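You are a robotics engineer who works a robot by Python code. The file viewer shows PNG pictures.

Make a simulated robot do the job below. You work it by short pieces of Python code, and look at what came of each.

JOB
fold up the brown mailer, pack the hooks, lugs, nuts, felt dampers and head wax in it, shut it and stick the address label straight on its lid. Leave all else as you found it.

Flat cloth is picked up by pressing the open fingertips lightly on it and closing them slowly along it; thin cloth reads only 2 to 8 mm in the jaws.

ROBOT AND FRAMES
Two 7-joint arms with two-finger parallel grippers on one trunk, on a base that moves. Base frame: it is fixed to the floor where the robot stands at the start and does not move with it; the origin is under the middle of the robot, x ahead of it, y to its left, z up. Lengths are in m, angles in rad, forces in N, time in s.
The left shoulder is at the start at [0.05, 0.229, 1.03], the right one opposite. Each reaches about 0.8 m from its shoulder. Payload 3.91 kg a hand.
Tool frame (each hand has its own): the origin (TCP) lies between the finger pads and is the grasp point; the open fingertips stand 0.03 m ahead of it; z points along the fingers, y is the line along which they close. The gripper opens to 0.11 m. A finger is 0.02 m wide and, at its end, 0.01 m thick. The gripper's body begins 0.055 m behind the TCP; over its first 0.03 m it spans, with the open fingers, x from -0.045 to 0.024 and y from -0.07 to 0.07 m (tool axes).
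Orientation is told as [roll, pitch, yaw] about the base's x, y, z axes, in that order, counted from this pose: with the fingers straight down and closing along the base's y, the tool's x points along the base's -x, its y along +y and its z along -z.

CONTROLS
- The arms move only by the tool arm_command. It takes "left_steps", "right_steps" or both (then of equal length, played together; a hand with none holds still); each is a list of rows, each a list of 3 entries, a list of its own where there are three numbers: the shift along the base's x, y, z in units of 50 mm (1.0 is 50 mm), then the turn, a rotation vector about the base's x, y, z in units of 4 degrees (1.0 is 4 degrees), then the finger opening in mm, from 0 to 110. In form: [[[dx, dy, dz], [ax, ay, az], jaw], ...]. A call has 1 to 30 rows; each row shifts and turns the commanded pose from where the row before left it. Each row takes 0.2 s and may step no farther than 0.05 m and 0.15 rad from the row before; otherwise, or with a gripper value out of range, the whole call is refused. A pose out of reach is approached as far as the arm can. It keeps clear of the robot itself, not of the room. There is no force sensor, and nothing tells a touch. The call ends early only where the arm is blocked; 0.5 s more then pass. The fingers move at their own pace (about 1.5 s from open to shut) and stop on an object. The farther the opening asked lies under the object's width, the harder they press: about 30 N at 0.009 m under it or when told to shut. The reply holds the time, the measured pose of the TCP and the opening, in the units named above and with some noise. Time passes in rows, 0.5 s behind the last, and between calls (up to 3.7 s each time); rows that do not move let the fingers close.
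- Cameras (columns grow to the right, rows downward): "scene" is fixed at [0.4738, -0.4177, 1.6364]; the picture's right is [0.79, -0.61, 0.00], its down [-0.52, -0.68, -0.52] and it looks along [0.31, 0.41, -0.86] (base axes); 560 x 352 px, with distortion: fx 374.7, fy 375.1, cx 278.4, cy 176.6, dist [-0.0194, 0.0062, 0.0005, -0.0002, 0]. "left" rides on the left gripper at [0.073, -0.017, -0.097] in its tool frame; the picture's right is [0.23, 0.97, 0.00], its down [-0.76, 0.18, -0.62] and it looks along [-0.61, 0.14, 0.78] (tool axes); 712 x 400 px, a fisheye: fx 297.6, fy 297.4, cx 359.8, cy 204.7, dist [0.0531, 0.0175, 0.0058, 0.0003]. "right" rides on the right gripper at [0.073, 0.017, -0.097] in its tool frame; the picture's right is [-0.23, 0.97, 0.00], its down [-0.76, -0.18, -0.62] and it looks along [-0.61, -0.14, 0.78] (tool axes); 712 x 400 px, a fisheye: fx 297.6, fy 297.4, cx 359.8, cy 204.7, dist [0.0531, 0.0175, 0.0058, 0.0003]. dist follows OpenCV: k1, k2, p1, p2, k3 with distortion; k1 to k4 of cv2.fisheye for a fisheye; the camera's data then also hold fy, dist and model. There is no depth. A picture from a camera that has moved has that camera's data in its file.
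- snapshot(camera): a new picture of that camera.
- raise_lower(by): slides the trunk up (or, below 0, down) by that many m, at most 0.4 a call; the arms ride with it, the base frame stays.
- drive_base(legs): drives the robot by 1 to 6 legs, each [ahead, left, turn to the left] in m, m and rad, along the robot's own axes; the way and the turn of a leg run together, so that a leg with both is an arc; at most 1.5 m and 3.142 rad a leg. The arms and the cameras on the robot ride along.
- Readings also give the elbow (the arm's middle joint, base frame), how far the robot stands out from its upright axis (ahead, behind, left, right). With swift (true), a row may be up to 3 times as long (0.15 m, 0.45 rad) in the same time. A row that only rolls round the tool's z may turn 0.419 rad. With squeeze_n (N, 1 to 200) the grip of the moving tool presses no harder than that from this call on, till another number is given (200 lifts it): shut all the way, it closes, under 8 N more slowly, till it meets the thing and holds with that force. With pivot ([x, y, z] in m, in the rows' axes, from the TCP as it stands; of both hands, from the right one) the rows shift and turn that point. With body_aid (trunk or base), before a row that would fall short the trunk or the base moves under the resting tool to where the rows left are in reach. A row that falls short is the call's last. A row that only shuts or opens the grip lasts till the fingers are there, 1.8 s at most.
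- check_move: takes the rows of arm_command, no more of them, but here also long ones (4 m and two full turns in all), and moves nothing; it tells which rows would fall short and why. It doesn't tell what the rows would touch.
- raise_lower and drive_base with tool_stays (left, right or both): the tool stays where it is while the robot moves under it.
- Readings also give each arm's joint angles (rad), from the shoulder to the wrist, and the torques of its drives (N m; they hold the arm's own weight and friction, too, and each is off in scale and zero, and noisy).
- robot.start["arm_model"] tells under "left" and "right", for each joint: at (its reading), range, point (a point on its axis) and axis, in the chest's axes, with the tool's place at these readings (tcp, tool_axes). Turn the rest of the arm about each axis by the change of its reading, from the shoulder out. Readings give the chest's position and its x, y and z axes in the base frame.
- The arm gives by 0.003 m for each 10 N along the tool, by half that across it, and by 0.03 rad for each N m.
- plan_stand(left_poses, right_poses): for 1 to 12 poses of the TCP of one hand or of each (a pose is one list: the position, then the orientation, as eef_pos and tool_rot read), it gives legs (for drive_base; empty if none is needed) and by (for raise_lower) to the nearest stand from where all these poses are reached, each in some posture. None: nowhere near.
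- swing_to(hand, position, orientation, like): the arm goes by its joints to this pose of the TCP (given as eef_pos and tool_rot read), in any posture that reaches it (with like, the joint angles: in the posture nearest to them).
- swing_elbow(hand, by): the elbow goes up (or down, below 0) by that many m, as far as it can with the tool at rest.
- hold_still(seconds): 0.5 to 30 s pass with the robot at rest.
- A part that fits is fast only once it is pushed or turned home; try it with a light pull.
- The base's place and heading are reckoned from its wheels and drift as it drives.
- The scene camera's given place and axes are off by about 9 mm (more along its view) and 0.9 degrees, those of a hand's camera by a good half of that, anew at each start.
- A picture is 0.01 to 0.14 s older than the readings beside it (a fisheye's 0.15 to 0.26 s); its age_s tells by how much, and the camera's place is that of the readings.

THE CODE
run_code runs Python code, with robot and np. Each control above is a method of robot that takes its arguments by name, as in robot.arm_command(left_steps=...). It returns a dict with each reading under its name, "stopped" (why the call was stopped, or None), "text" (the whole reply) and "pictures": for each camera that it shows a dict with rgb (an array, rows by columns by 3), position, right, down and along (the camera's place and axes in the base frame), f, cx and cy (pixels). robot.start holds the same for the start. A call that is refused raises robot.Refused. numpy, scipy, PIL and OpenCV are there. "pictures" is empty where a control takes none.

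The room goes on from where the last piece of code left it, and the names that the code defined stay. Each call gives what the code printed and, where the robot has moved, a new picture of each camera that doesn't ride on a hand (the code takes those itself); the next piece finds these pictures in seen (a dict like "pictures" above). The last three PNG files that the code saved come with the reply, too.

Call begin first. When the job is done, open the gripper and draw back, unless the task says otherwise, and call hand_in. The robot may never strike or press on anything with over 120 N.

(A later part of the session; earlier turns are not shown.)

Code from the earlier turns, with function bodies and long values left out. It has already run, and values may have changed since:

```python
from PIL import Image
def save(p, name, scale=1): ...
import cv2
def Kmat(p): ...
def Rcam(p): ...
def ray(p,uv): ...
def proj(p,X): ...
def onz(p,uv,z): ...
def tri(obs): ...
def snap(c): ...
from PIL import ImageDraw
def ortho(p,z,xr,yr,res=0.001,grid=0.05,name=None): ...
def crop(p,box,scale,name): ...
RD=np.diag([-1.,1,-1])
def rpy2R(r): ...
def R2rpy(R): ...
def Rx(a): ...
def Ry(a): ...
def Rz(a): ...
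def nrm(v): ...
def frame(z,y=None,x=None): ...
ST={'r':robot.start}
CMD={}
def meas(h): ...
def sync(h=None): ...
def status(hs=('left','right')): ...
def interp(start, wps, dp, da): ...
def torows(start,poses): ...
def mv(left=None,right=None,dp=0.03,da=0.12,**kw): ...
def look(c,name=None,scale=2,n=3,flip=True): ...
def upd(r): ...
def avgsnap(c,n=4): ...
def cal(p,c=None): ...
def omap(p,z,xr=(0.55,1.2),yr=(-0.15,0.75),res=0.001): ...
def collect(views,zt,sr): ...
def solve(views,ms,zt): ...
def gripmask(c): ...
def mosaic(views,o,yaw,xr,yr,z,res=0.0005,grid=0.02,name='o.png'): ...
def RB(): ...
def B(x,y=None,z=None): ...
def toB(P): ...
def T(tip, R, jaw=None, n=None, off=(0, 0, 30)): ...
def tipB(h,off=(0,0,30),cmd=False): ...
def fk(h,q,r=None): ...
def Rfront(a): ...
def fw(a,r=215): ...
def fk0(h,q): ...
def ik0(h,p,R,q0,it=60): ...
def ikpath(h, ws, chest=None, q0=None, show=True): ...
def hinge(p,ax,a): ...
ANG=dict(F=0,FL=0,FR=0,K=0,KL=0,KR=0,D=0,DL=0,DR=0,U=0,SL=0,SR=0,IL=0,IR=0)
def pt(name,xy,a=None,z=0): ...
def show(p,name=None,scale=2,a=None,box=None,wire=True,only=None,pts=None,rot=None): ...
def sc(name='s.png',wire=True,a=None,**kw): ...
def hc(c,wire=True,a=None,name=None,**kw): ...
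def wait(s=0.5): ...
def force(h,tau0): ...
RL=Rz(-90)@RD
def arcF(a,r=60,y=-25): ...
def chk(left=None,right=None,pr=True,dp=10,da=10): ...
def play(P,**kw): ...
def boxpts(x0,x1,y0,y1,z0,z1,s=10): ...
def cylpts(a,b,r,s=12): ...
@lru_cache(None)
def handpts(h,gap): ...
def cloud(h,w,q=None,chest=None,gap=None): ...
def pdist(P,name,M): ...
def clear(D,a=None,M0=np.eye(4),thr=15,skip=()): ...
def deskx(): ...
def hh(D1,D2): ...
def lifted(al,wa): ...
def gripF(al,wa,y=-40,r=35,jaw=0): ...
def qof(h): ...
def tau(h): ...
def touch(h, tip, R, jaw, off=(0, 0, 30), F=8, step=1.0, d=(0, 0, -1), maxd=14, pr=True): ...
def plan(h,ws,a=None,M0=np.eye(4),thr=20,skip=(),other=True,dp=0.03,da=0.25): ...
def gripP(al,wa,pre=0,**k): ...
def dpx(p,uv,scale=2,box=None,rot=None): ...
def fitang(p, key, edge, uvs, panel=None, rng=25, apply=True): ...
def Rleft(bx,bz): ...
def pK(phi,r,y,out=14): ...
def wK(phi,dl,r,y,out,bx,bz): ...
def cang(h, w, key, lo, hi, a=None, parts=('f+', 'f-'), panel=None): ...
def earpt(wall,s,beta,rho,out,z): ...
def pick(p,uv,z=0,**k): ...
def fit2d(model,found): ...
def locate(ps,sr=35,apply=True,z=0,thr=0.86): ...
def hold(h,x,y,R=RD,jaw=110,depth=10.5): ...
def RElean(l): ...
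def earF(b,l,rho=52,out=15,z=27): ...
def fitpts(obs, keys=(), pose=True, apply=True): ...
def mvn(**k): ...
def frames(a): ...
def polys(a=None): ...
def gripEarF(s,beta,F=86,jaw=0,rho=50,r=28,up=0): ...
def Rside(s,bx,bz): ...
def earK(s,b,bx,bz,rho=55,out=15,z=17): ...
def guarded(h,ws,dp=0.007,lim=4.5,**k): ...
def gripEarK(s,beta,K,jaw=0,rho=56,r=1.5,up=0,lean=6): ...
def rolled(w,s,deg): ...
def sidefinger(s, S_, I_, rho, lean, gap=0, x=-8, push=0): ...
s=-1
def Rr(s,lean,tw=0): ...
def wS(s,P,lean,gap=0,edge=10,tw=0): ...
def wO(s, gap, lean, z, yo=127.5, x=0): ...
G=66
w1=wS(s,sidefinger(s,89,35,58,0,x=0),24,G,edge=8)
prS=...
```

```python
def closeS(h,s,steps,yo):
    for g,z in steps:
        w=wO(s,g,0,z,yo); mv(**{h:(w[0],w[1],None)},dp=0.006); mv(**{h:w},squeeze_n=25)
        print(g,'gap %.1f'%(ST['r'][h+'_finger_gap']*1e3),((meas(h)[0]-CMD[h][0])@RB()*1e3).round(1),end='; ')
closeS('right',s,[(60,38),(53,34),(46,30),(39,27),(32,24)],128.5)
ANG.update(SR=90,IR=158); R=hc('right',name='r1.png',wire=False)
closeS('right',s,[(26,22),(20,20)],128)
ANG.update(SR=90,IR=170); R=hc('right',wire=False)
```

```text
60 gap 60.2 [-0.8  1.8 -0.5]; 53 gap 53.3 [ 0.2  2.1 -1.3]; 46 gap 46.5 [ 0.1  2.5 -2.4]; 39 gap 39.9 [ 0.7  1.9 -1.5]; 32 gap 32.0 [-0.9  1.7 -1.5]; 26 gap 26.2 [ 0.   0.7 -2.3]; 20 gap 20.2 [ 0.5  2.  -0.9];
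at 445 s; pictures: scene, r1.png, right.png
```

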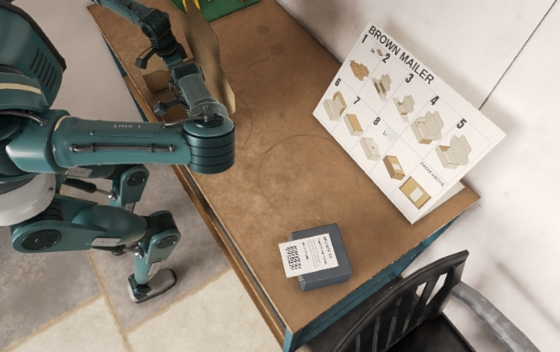

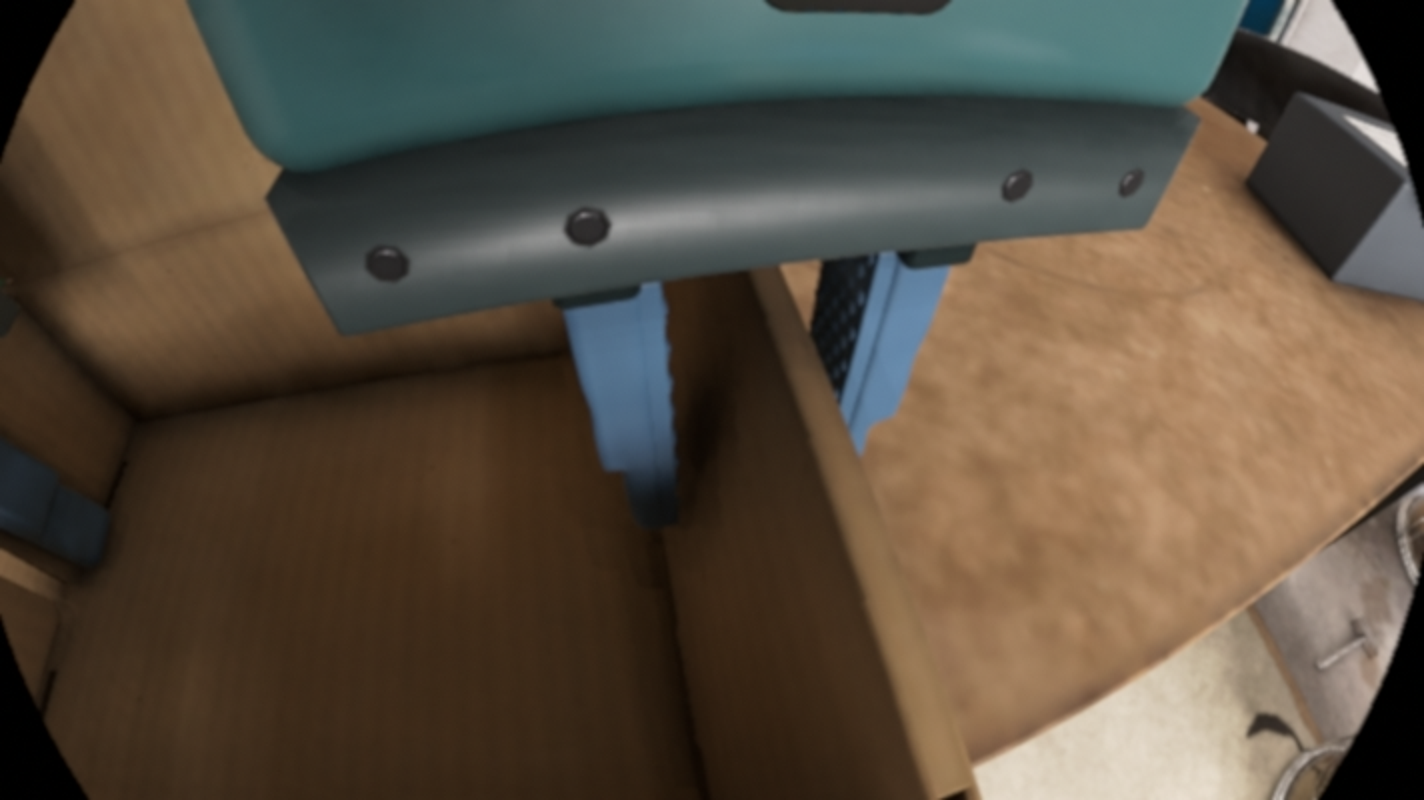

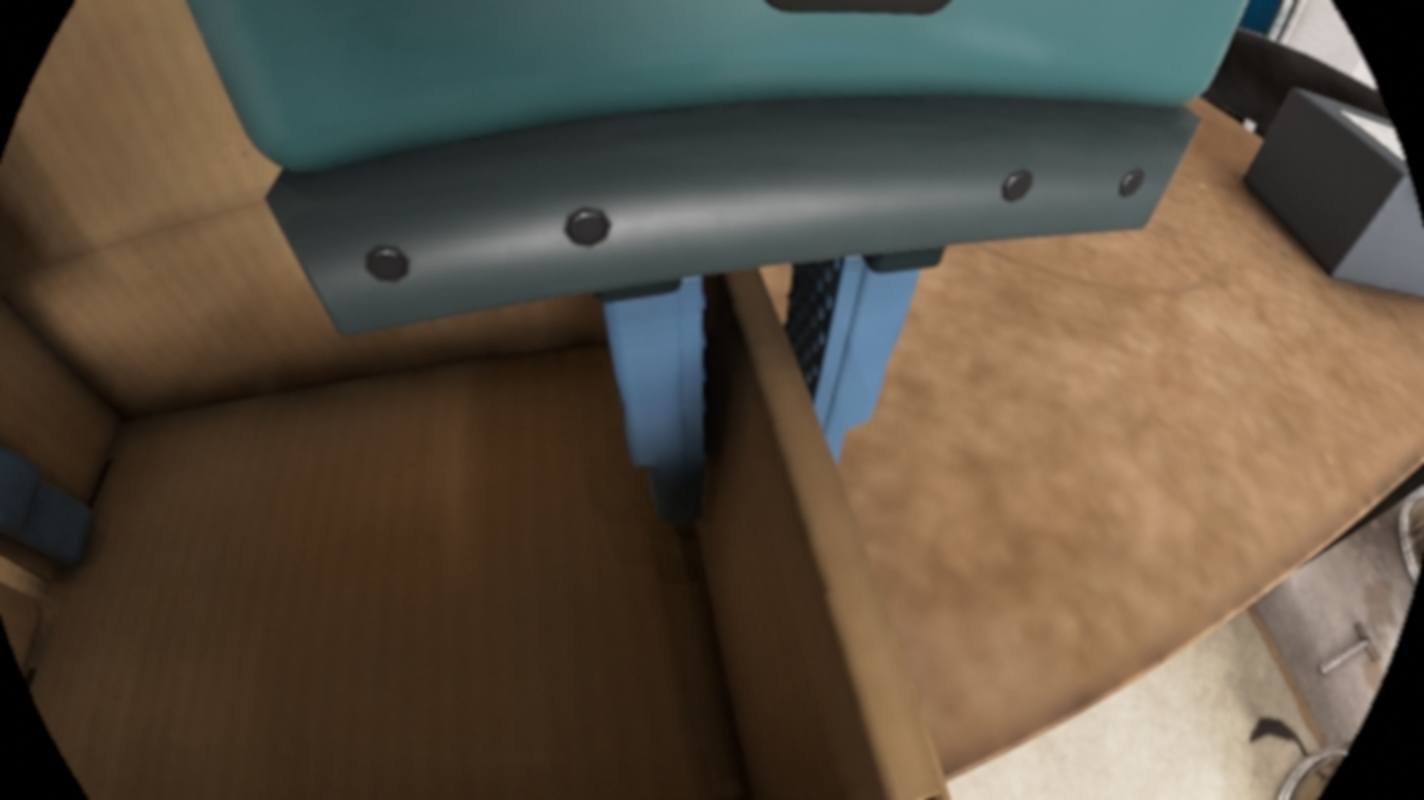

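```python
closeS('right',s,[(14,18)],128)
mv(right=(T([0,-121.8,18],RD)[0],None,None)); mv(right=(None,None,0),squeeze_n=25); wait(0.7); status(['right'])
R=hc('right',name='r1.png',wire=False)
mv(right=(None,None,44)); wait(1)
ANG.update(SR=90,IR=180); R=hc('right',wire=False)
```

```text
14 gap 14.4 [-0.4  1.8 -2. ]; right pos [0.6896 0.1944 0.8101] rpy [ 0.1 -0.3 -7.9] gap 8.6 err mm [ 0.4  2.7 -1.9] rerr [ 0.1 -0.3 -0.4] 
    q [1.482, 0.595, -1.965, 1.929, -1.815, 1.185, -1.686] tau [6.94, 1.49, 5.22, 1.88, 0.37, 0.74, -0.3] elb [0.6028, -0.0687, 1.1178]
t 447.5 stopped None chest [0.3166, 0.3437, 1.1484]
at 449 s; pictures: scene, r1.png, right.png
```

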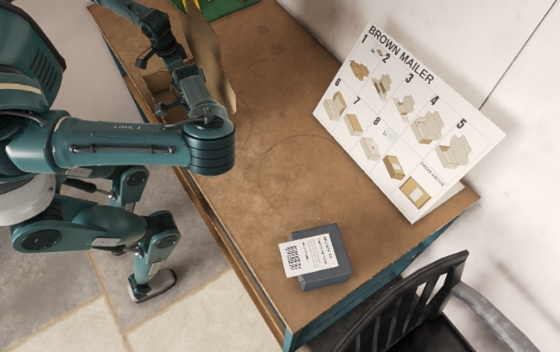

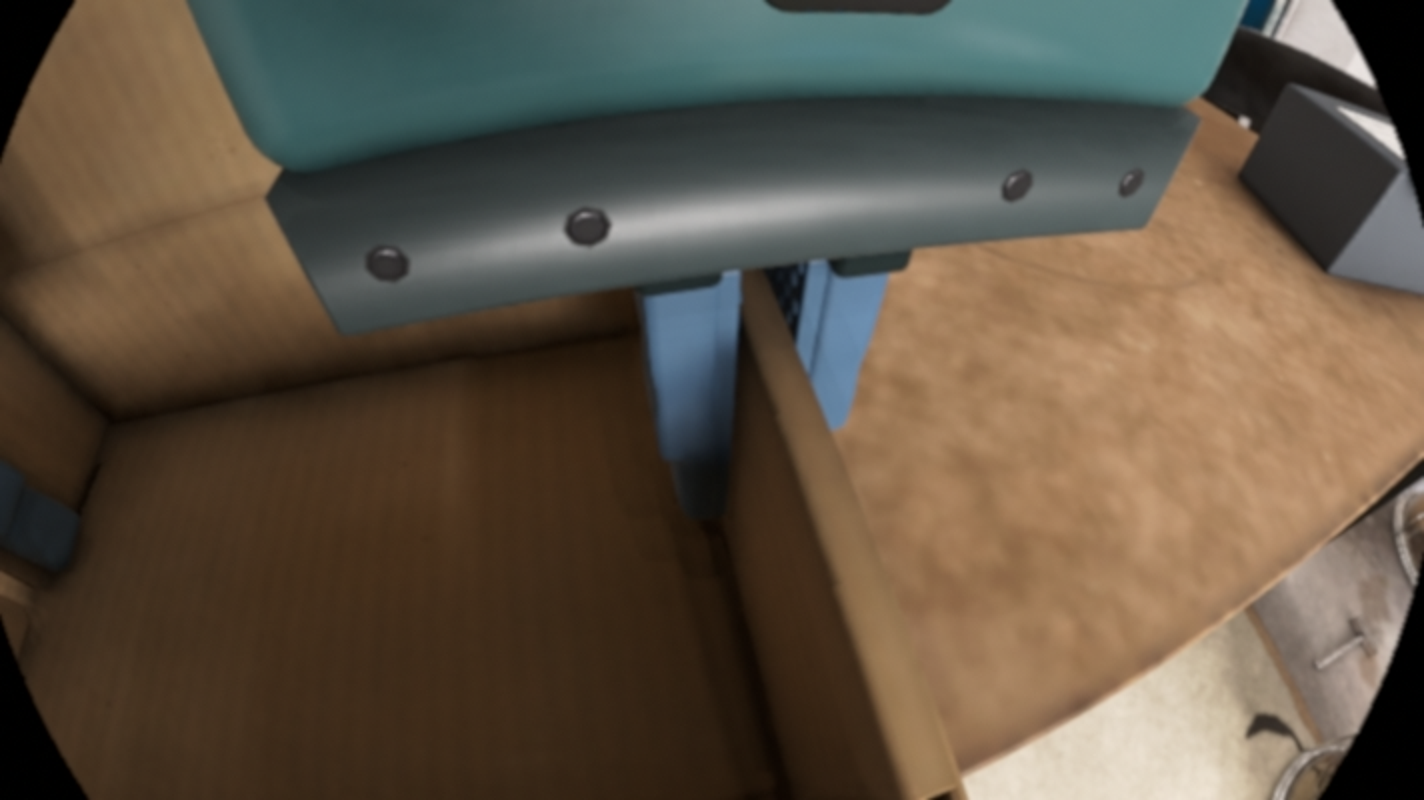

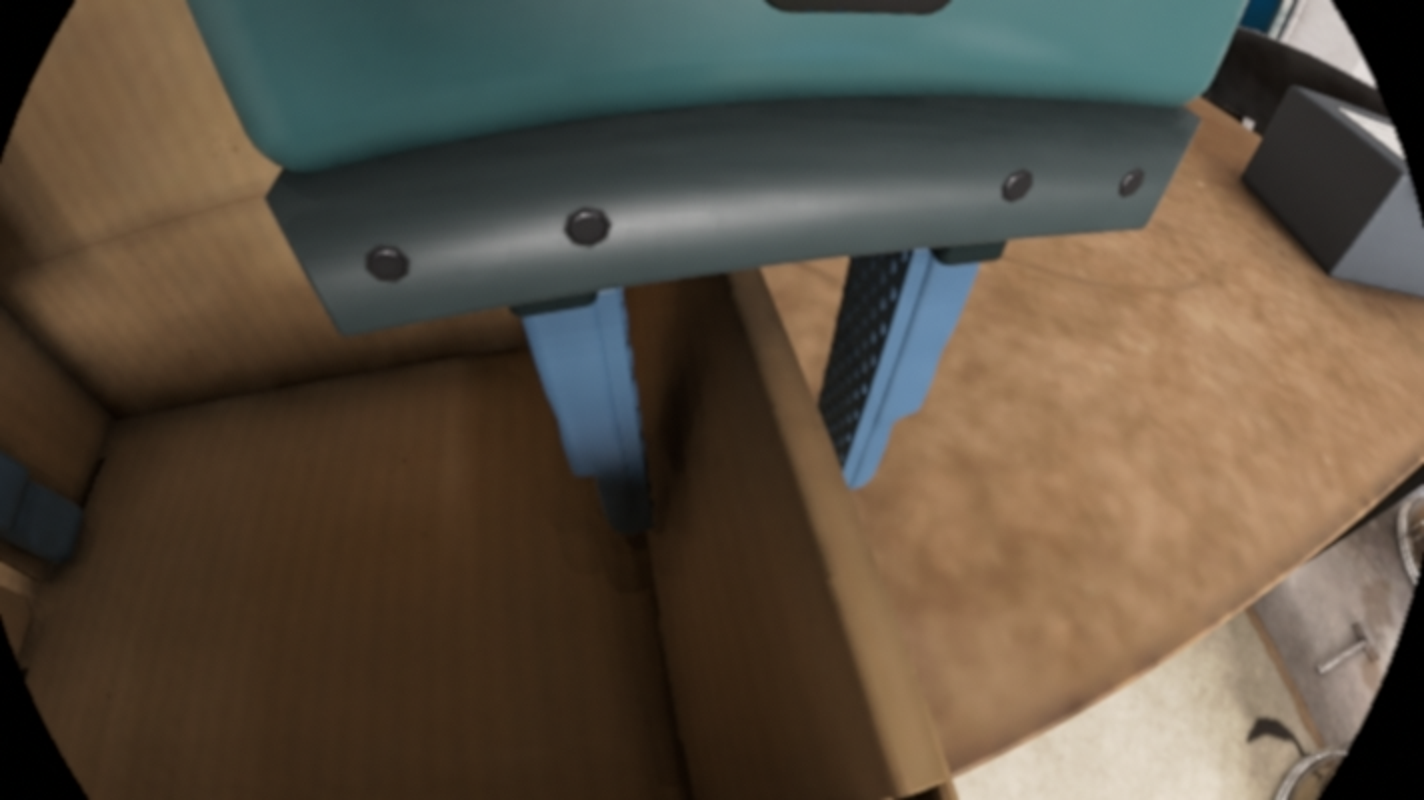

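```python
mv(right=T([0,-121.5,18],RD,44)); mv(right=(None,None,11)); wait(0.5); status(['right'])
w=CMD['left']; mv(left=(w[0]+[0,0,0.008],None,0)); mv(left=(None,None,30))
mv(left=(CMD['left'][0]+RB()@np.array([-0.008,0,0.09]),None,30),dp=0.02)
pl=[T([-5,110,110],Rz(-50)@RD,60),T([-5,40,75],Rx(-25)@RL,100),T([-5,10,40],Rx(-22)@RL,100)]
if plan('left',pl,thr=8): mv(left=pl,dp=0.025)
wait(); L=hc('left'); show(L,'l2.png',4,box=(180,60,540,280),wire=False)
```

```text
right pos [0.6901 0.1921 0.8103] rpy [ 0.2 -0.5 -7.6] gap 15.5 err mm [ 0.9  0.1 -1.7] rerr [ 0.2 -0.5 -0. ] 
    q [1.48, 0.6, -1.967, 1.937, -1.822, 1.182, -1.688] tau [7.63, 0.93, 5.94, 1.82, 0.05, 0.25, -0.02] elb [0.5987, -0.0684, 1.116]
t 451.3 stopped None chest [0.3164, 0.3435, 1.1484]
1 [  5. 115. 101.] ik 0.000 mg 0.52 {'body:DL': 7} 
2 [ -0. 112. 105.] ik 0.000 mg 0.52 {'body:DL': 2} 
3 [ -5. 110. 110.] ik 0.000 mg 0.52 {'body:D': 7, 'body:DL': 1} 
4 [ -4.  92. 101.] ik 0.000 mg 0.50 {'body:D': 2} 
5 [-4. 75. 92.] ik 0.000 mg 0.49 {'body:D': 5} 
every row is in reach
at 459 s; pictures: scene, left.png, l2.png
```

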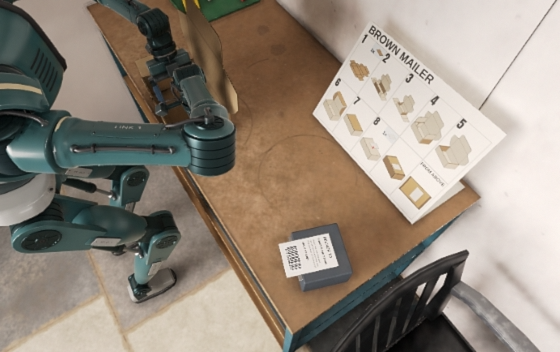

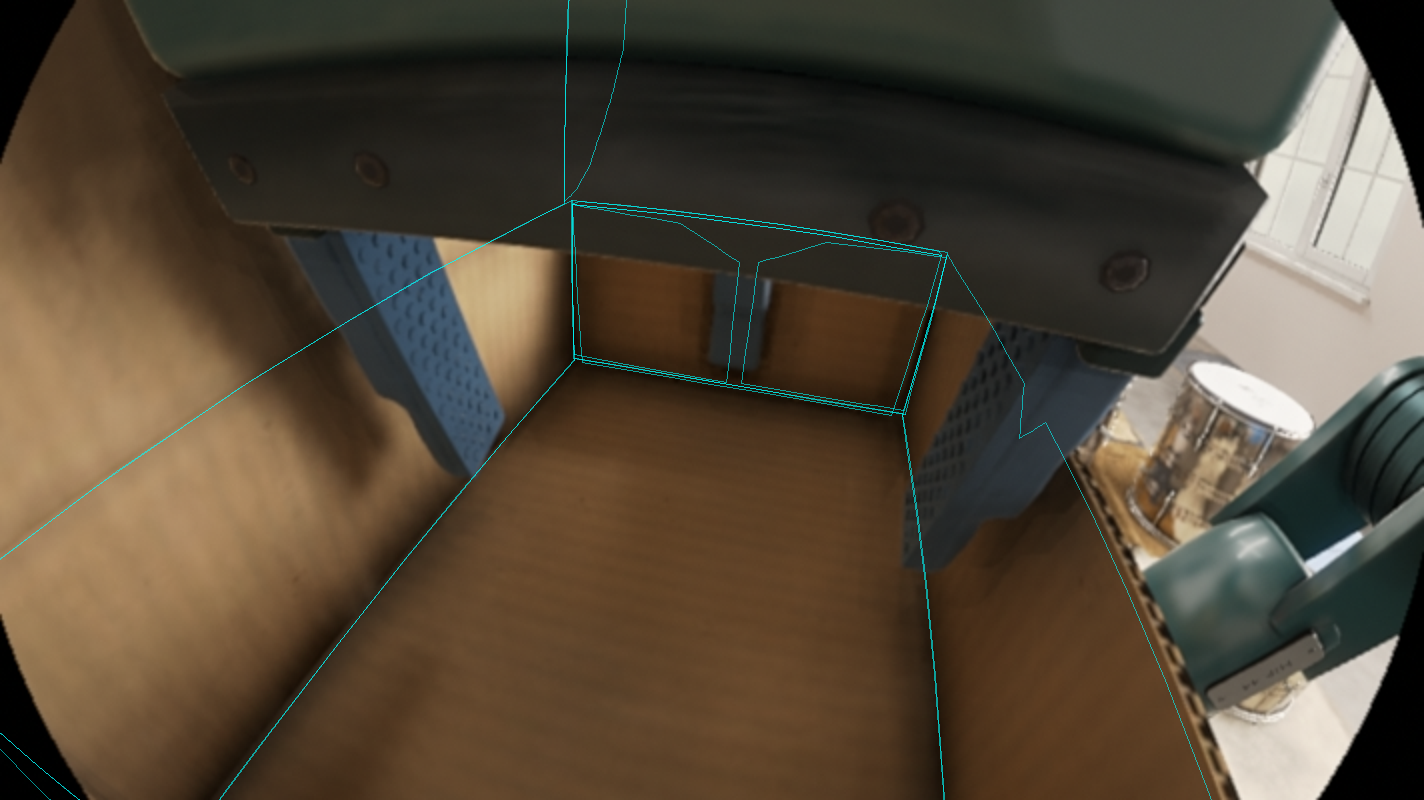

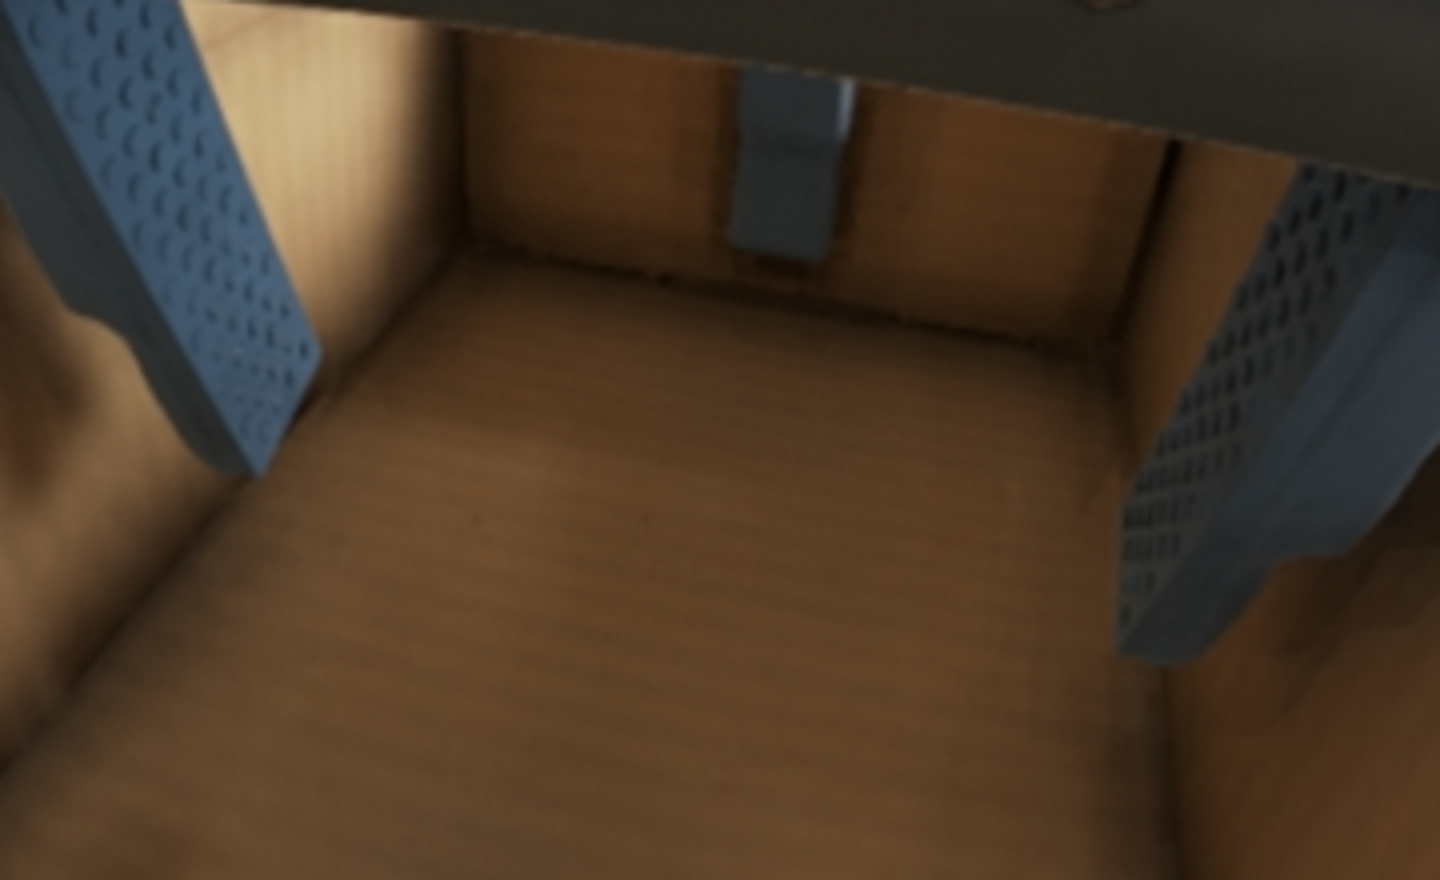

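```python
status(['right'])
L=avgsnap('left',10)
def planeview(p,o,u,v,ur,vr,res=0.25,gain=1.0,name='o.png',grid=10):
    us=np.arange(ur[0],ur[1],res); vs=np.arange(vr[1],vr[0],-res); U,V=np.meshgrid(us,vs)
    P=np.array(o,float)+U[...,None]*np.array(u,float)+V[...,None]*np.array(v,float)
    uv=proj(cal(p),B(P)).astype(np.float32); img=cv2.remap(p['rgb'],uv[...,0],uv[...,1],cv2.INTER_CUBIC).astype(float)
    img=np.clip(img*gain,0,255).astype(np.uint8); im=Image.fromarray(img); d=ImageDraw.Draw(im,'RGBA')
    if grid:
        for a in np.arange(np.ceil(ur[0]/grid)*grid,ur[1],grid): c=(a-ur[0])/res; d.line([(c,0),(c,8)],fill=(0,255,255,255)); d.text((c+2,8),'%d'%a,fill=(255,255,0,255))
        for a in np.arange(np.ceil(vr[0]/grid)*grid,vr[1],grid): r=(vr[1]-a)/res; d.line([(0,r),(im.width,r)],fill=(0,255,255,50)); d.text((2,r),'%d'%a,fill=(255,255,0,255))
    if name: im.save(name)
    return im
planeview(L,(0,-116,0),(-1,0,0),(0,0,1),(-90,90),(-20,50),0.15,2.5)
R=hc('right',wire=False)
```

```text
right pos [0.6902 0.1934 0.8094] rpy [ 0.1 -0.1 -7.7] gap 11.0 err mm [ 1.   1.4 -2.6] rerr [ 0.  -0.1 -0.2] 
    q [1.482, 0.6, -1.963, 1.932, -1.812, 1.185, -1.695] tau [7.84, 0.19, 6.5, 1.26, 0.01, 0.01, 0.01] elb [0.5987, -0.0684, 1.116]
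t 458.5 stopped None chest [0.3185, 0.344, 1.1478]
at 459 s; pictures: o.png, right.png
```

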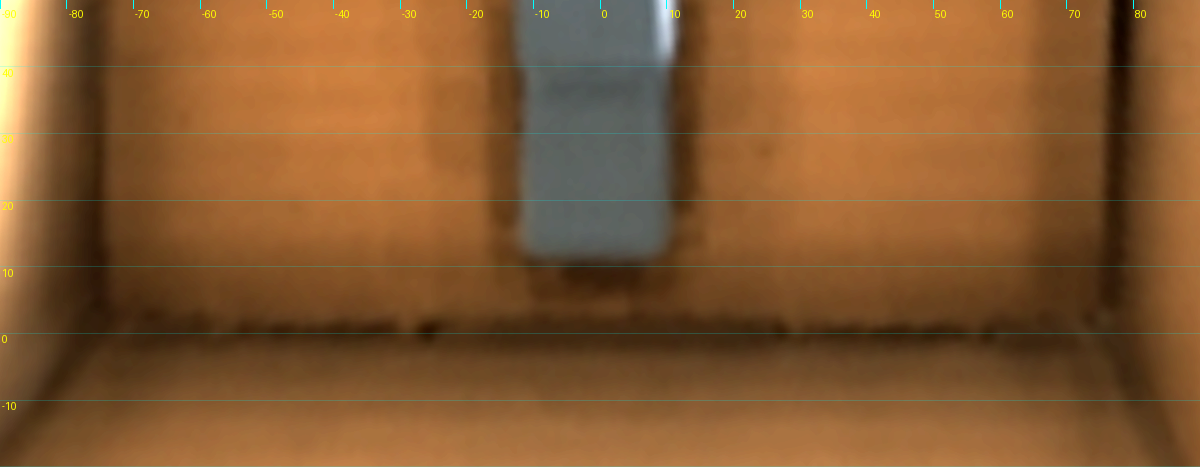

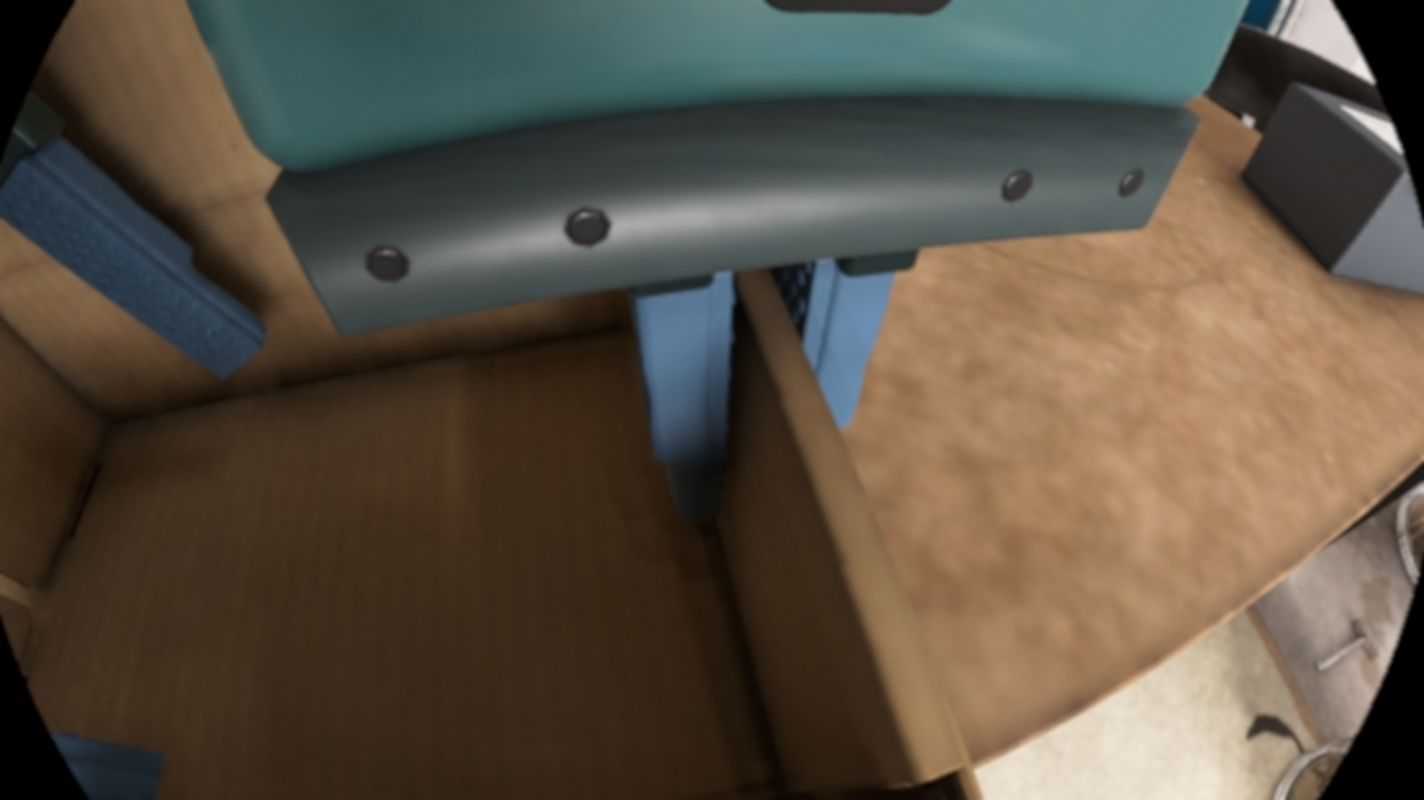

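```python
mv(right=(None,None,0),squeeze_n=12); wait(1); status(['right']); tr0=tau('right')
for z in (15,12,9):
    mv(right=T([0,-121.5,z],RD,0),dp=0.002); print(z,force('right',tr0).round(1),tipB('right').round(1),ST['r']['right_finger_gap'])
L=avgsnap('left',10); a=planeview(L,(0,-116,0),(-1,0,0),(0,0,1),(-90,90),(-20,40),0.15,2.5,name=None)
mv(right=(None,None,13)); wait(0.5); mv(right=(None,None,18)); wait(0.5); mv(right=(None,None,30)); wait(1)
L=avgsnap('left',10); b=planeview(L,(0,-116,0),(-1,0,0),(0,0,1),(-90,90),(-20,40),0.15,2.5,name=None)
W=Image.new('RGB',(1200,800));W.paste(a,(0,0));W.paste(b,(0,400));W.save('w.png')
R=hc('right',wire=False)
```

```text
right pos [0.6888 0.194  0.81  ] rpy [-0.1 -0.1 -7.1] gap 8.7 err mm [-0.4  2.  -2. ] rerr [-0.1 -0.   0.4] 
    q [1.482, 0.599, -1.965, 1.93, -1.813, 1.187, -1.7] tau [7.92, -0.04, 6.42, 1.43, 0.08, 0.02, -0.03] elb [0.6034, -0.0699, 1.1161]
t 460.2 stopped None chest [0.3185, 0.344, 1.1478]
15 [  3.4   2.9 -10.7] [  -0.7 -119.6   16. ] 0.0087
12 [  4.4   3.7 -14. ] [  -0.7 -119.6   16. ] 0.0087
9 [  7.1   5.1 -23. ] [  -0.7 -119.5   16. ] 0.0087
at 467 s; pictures: scene, w.png, right.png
```

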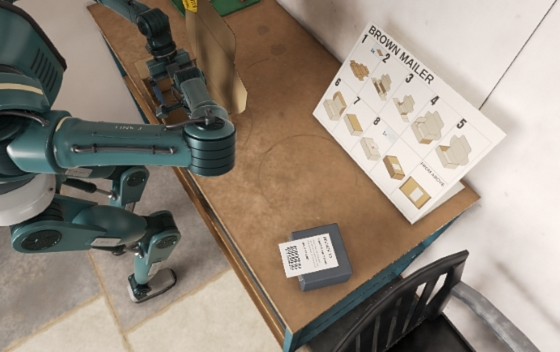

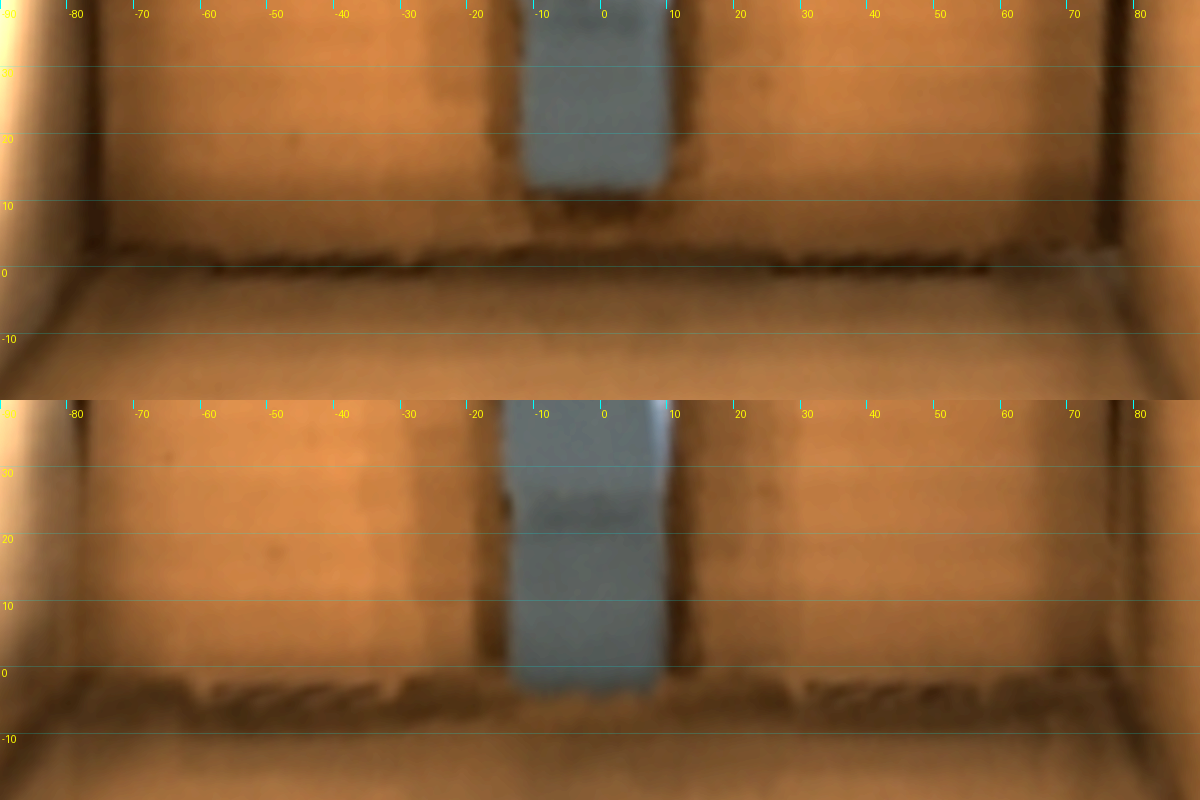

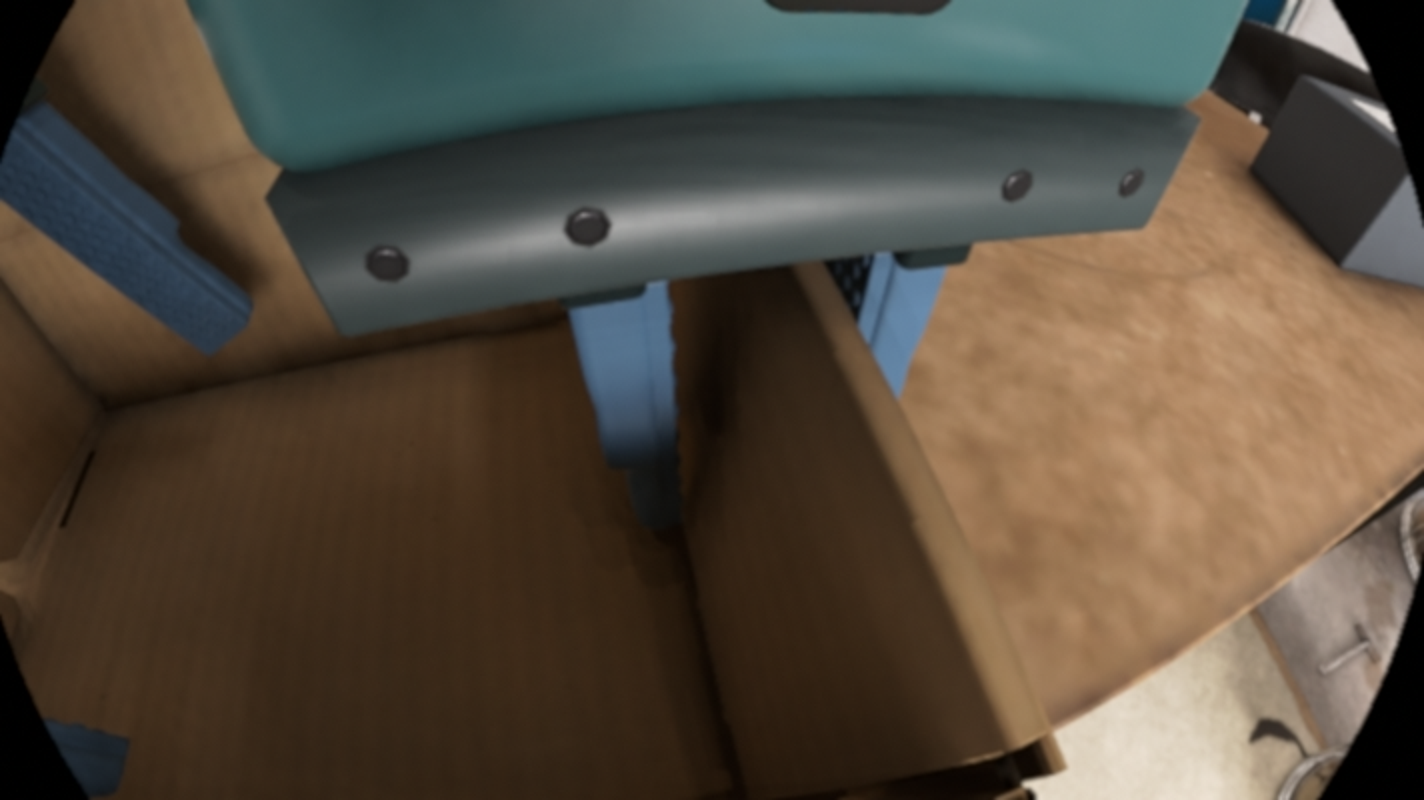

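```python
mv(left=T([-5,40,40],Rx(-12)@RL,80),dp=0.02)
L=avgsnap('left')
mv(left=T([-5,40,12],Rx(-12)@RL,80),dp=0.02); mv(left=T([-5,40,-4],Rx(-12)@RL,80),dp=0.007); status(['left'])
RPp=Ry(20)@RD
pr=[T([-25,-121.5,20],Ry(8)@RD,30),T([-52,-121.5,28],RPp,30)]
D=cloud('right',pr[-1],ikpath('right',pr,q0=qof('right'))[-1][0]); print(clear(D,thr=14),hh(D,cloud('left',CMD['left'],qof('left'))))
mv(right=pr,dp=0.008,da=0.05)
mv(right=(None,None,20)); mv(right=(None,None,11),squeeze_n=12); wait(1); status(['right'])
L=hc('left'); R=hc('right'); S=sc()
```

```text
left pos [0.7076 0.3594 0.7951] rpy [  0.1 -12.1 -97.4] gap 80.4 err mm [1.3 0.5 5.8] rerr [-0.1 -0.1  0.2] 
    q [1.04, 0.532, -1.487, 1.827, 1.152, -1.304, -0.34] tau [9.17, -0.94, 4.5, 1.54, -0.06, 0.24, -0.07] elb [0.6351, 0.6902, 1.0094]
t 469.3 stopped None chest [0.3175, 0.3437, 1.1481]
r [ 1.31  0.65 -1.75  1.92 -1.75  1.36 -1.79] err 0.0000 mg 0.60 elb [ -68. -403.  314.] wr [   6. -121.  238.]
r [ 1.31  0.63 -1.74  1.85 -1.53  1.42 -1.88] err 0.0000 mg 0.59 elb [ -65. -398.  313.] wr [  23. -122.  235.]
{'f+:FR': 12, 'f+:TR': 11, 'f+:IR': 10, 'f-:SR': 11, 'f-:TR': 12, 'wrist:D': 0, 'wrist:U': 3, 'wrist:DR': 4} (65, 'body', 'body')
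right pos [0.6469 0.1957 0.8198] rpy [-0.1 19.7 -7.4] gap 12.7 err mm [-1.  -1.8 -0.4] rerr [-0.1 -0.3  0.1] 
    q [1.438, 0.6, -1.902, 1.85, -1.452, 1.309, -1.892] tau [7.91, -2.54, 8.31, 2.55, 0.6, -1.07, -0.04] elb [0.5986, -0.0678, 1.1055]
t 474.9 stopped None chest [0.3176, 0.3428, 1.1483]
at 475 s; pictures: scene, left.png, right.png, s.png
```

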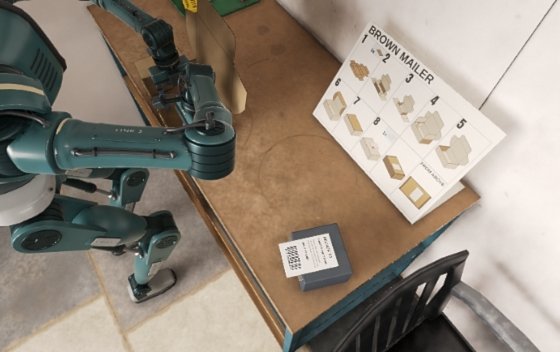

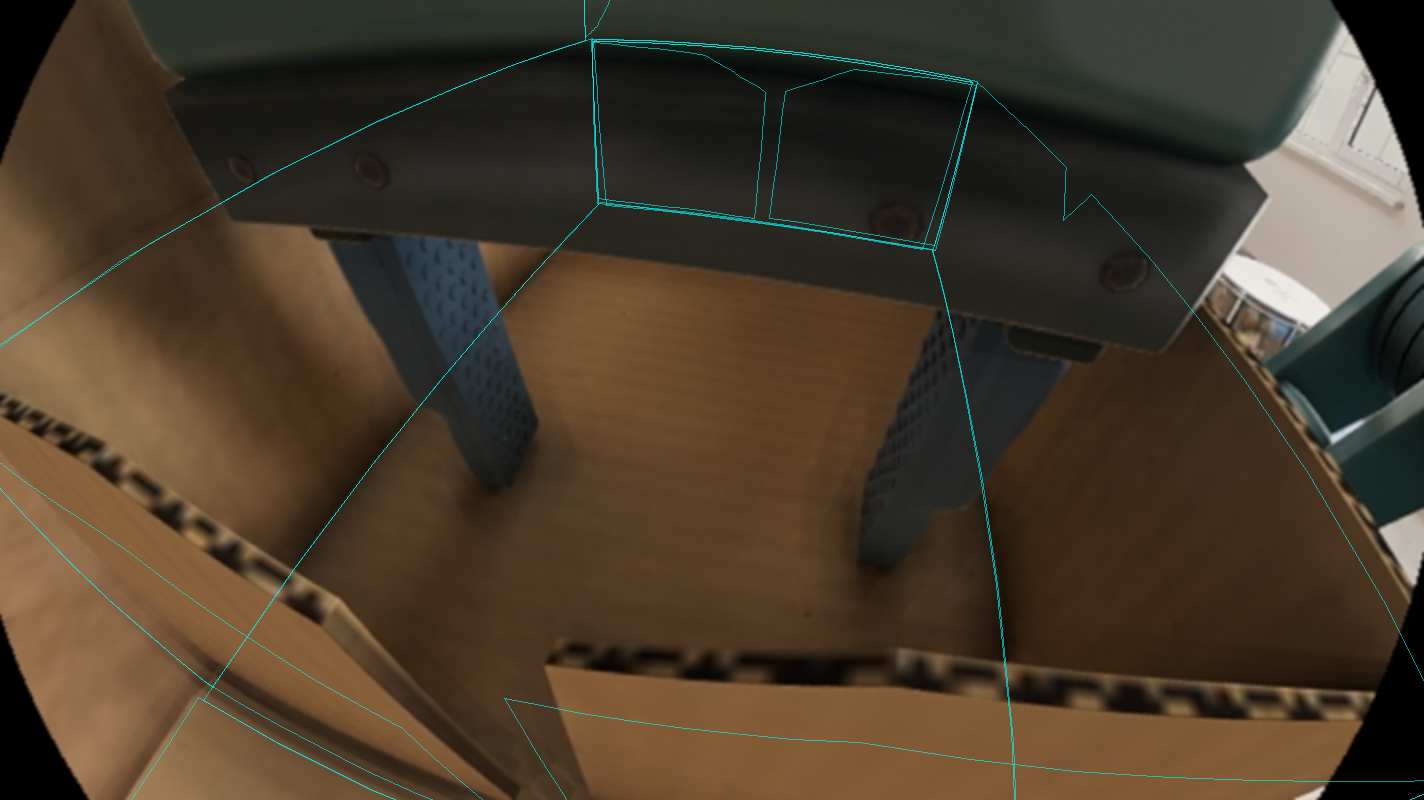

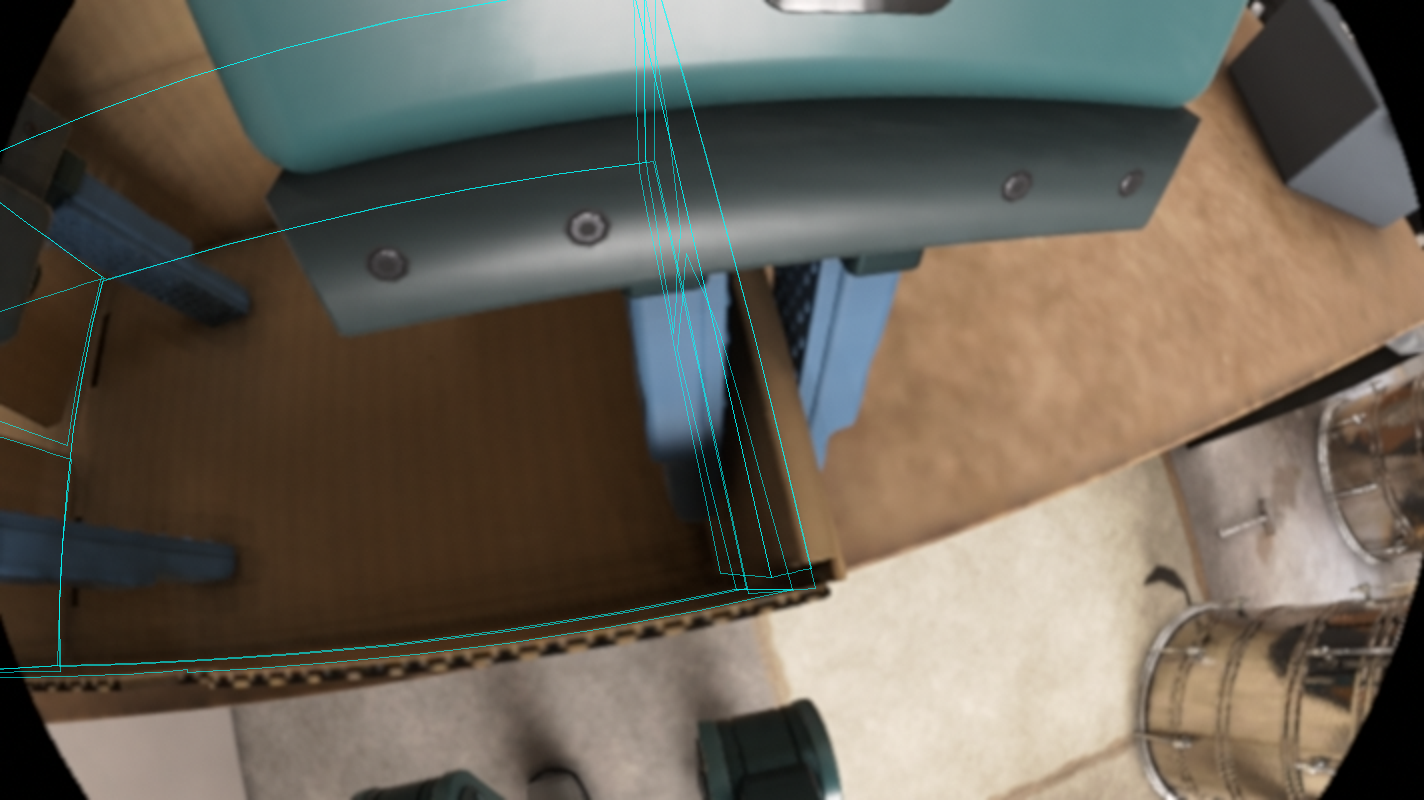

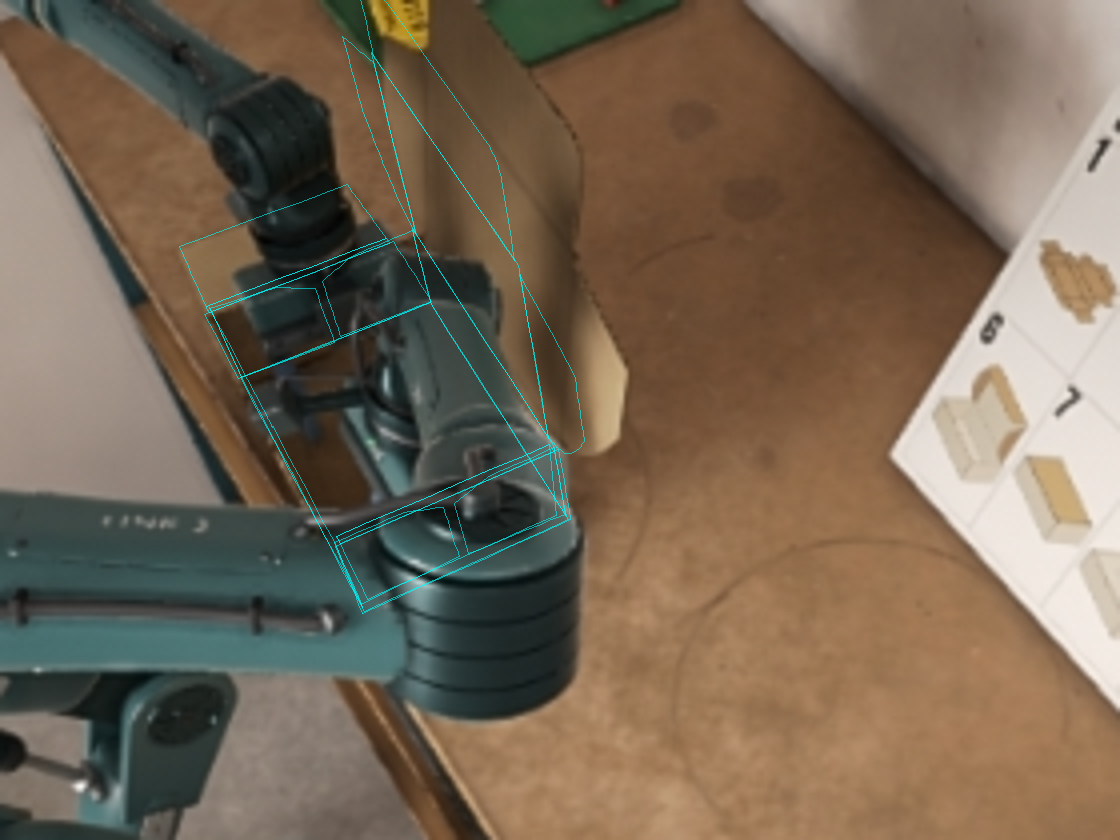

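```python
tr0=tau('right')
for z in (25,22,19,16,14,12,10,8,6):
    mv(right=T([-52,-121,z],RPp,11),dp=0.003); tb=tipB('right'); print(z,force('right',tr0).round(1),tb.round(1),ST['r']['right_finger_gap'])
    if tb[2]-z>7: break
R=hc('right'); S=sc()
```

```text
25 [  3.7   4.2 -10.2] [ -52.6 -123.3   27.4] 0.0135
22 [ 0.9  2.3 -8.5] [ -52.2 -122.9   23.9] 0.0136
19 [-0.5  0.4 -6. ] [ -51.4 -123.7   20. ] 0.0132
16 [ 1.6  3.3 -8. ] [ -51.2 -123.9   17.5] 0.0133
14 [-0.3  0.8 -6.6] [ -51.6 -122.5   15.5] 0.0134
12 [-0.6  1.7 -7.9] [ -51.9 -123.4   13.3] 0.0134
10 [ 2.   2.2 -9.9] [ -50.9 -124.2   11.8] 0.0133
8 [  0.4   4.2 -11. ] [ -51.8 -123.2   10.8] 0.0134
6 [ -0.3   0.5 -12.4] [ -51.2 -123.1    9.2] 0.0132
at 480 s; pictures: scene, right.png, s.png
```

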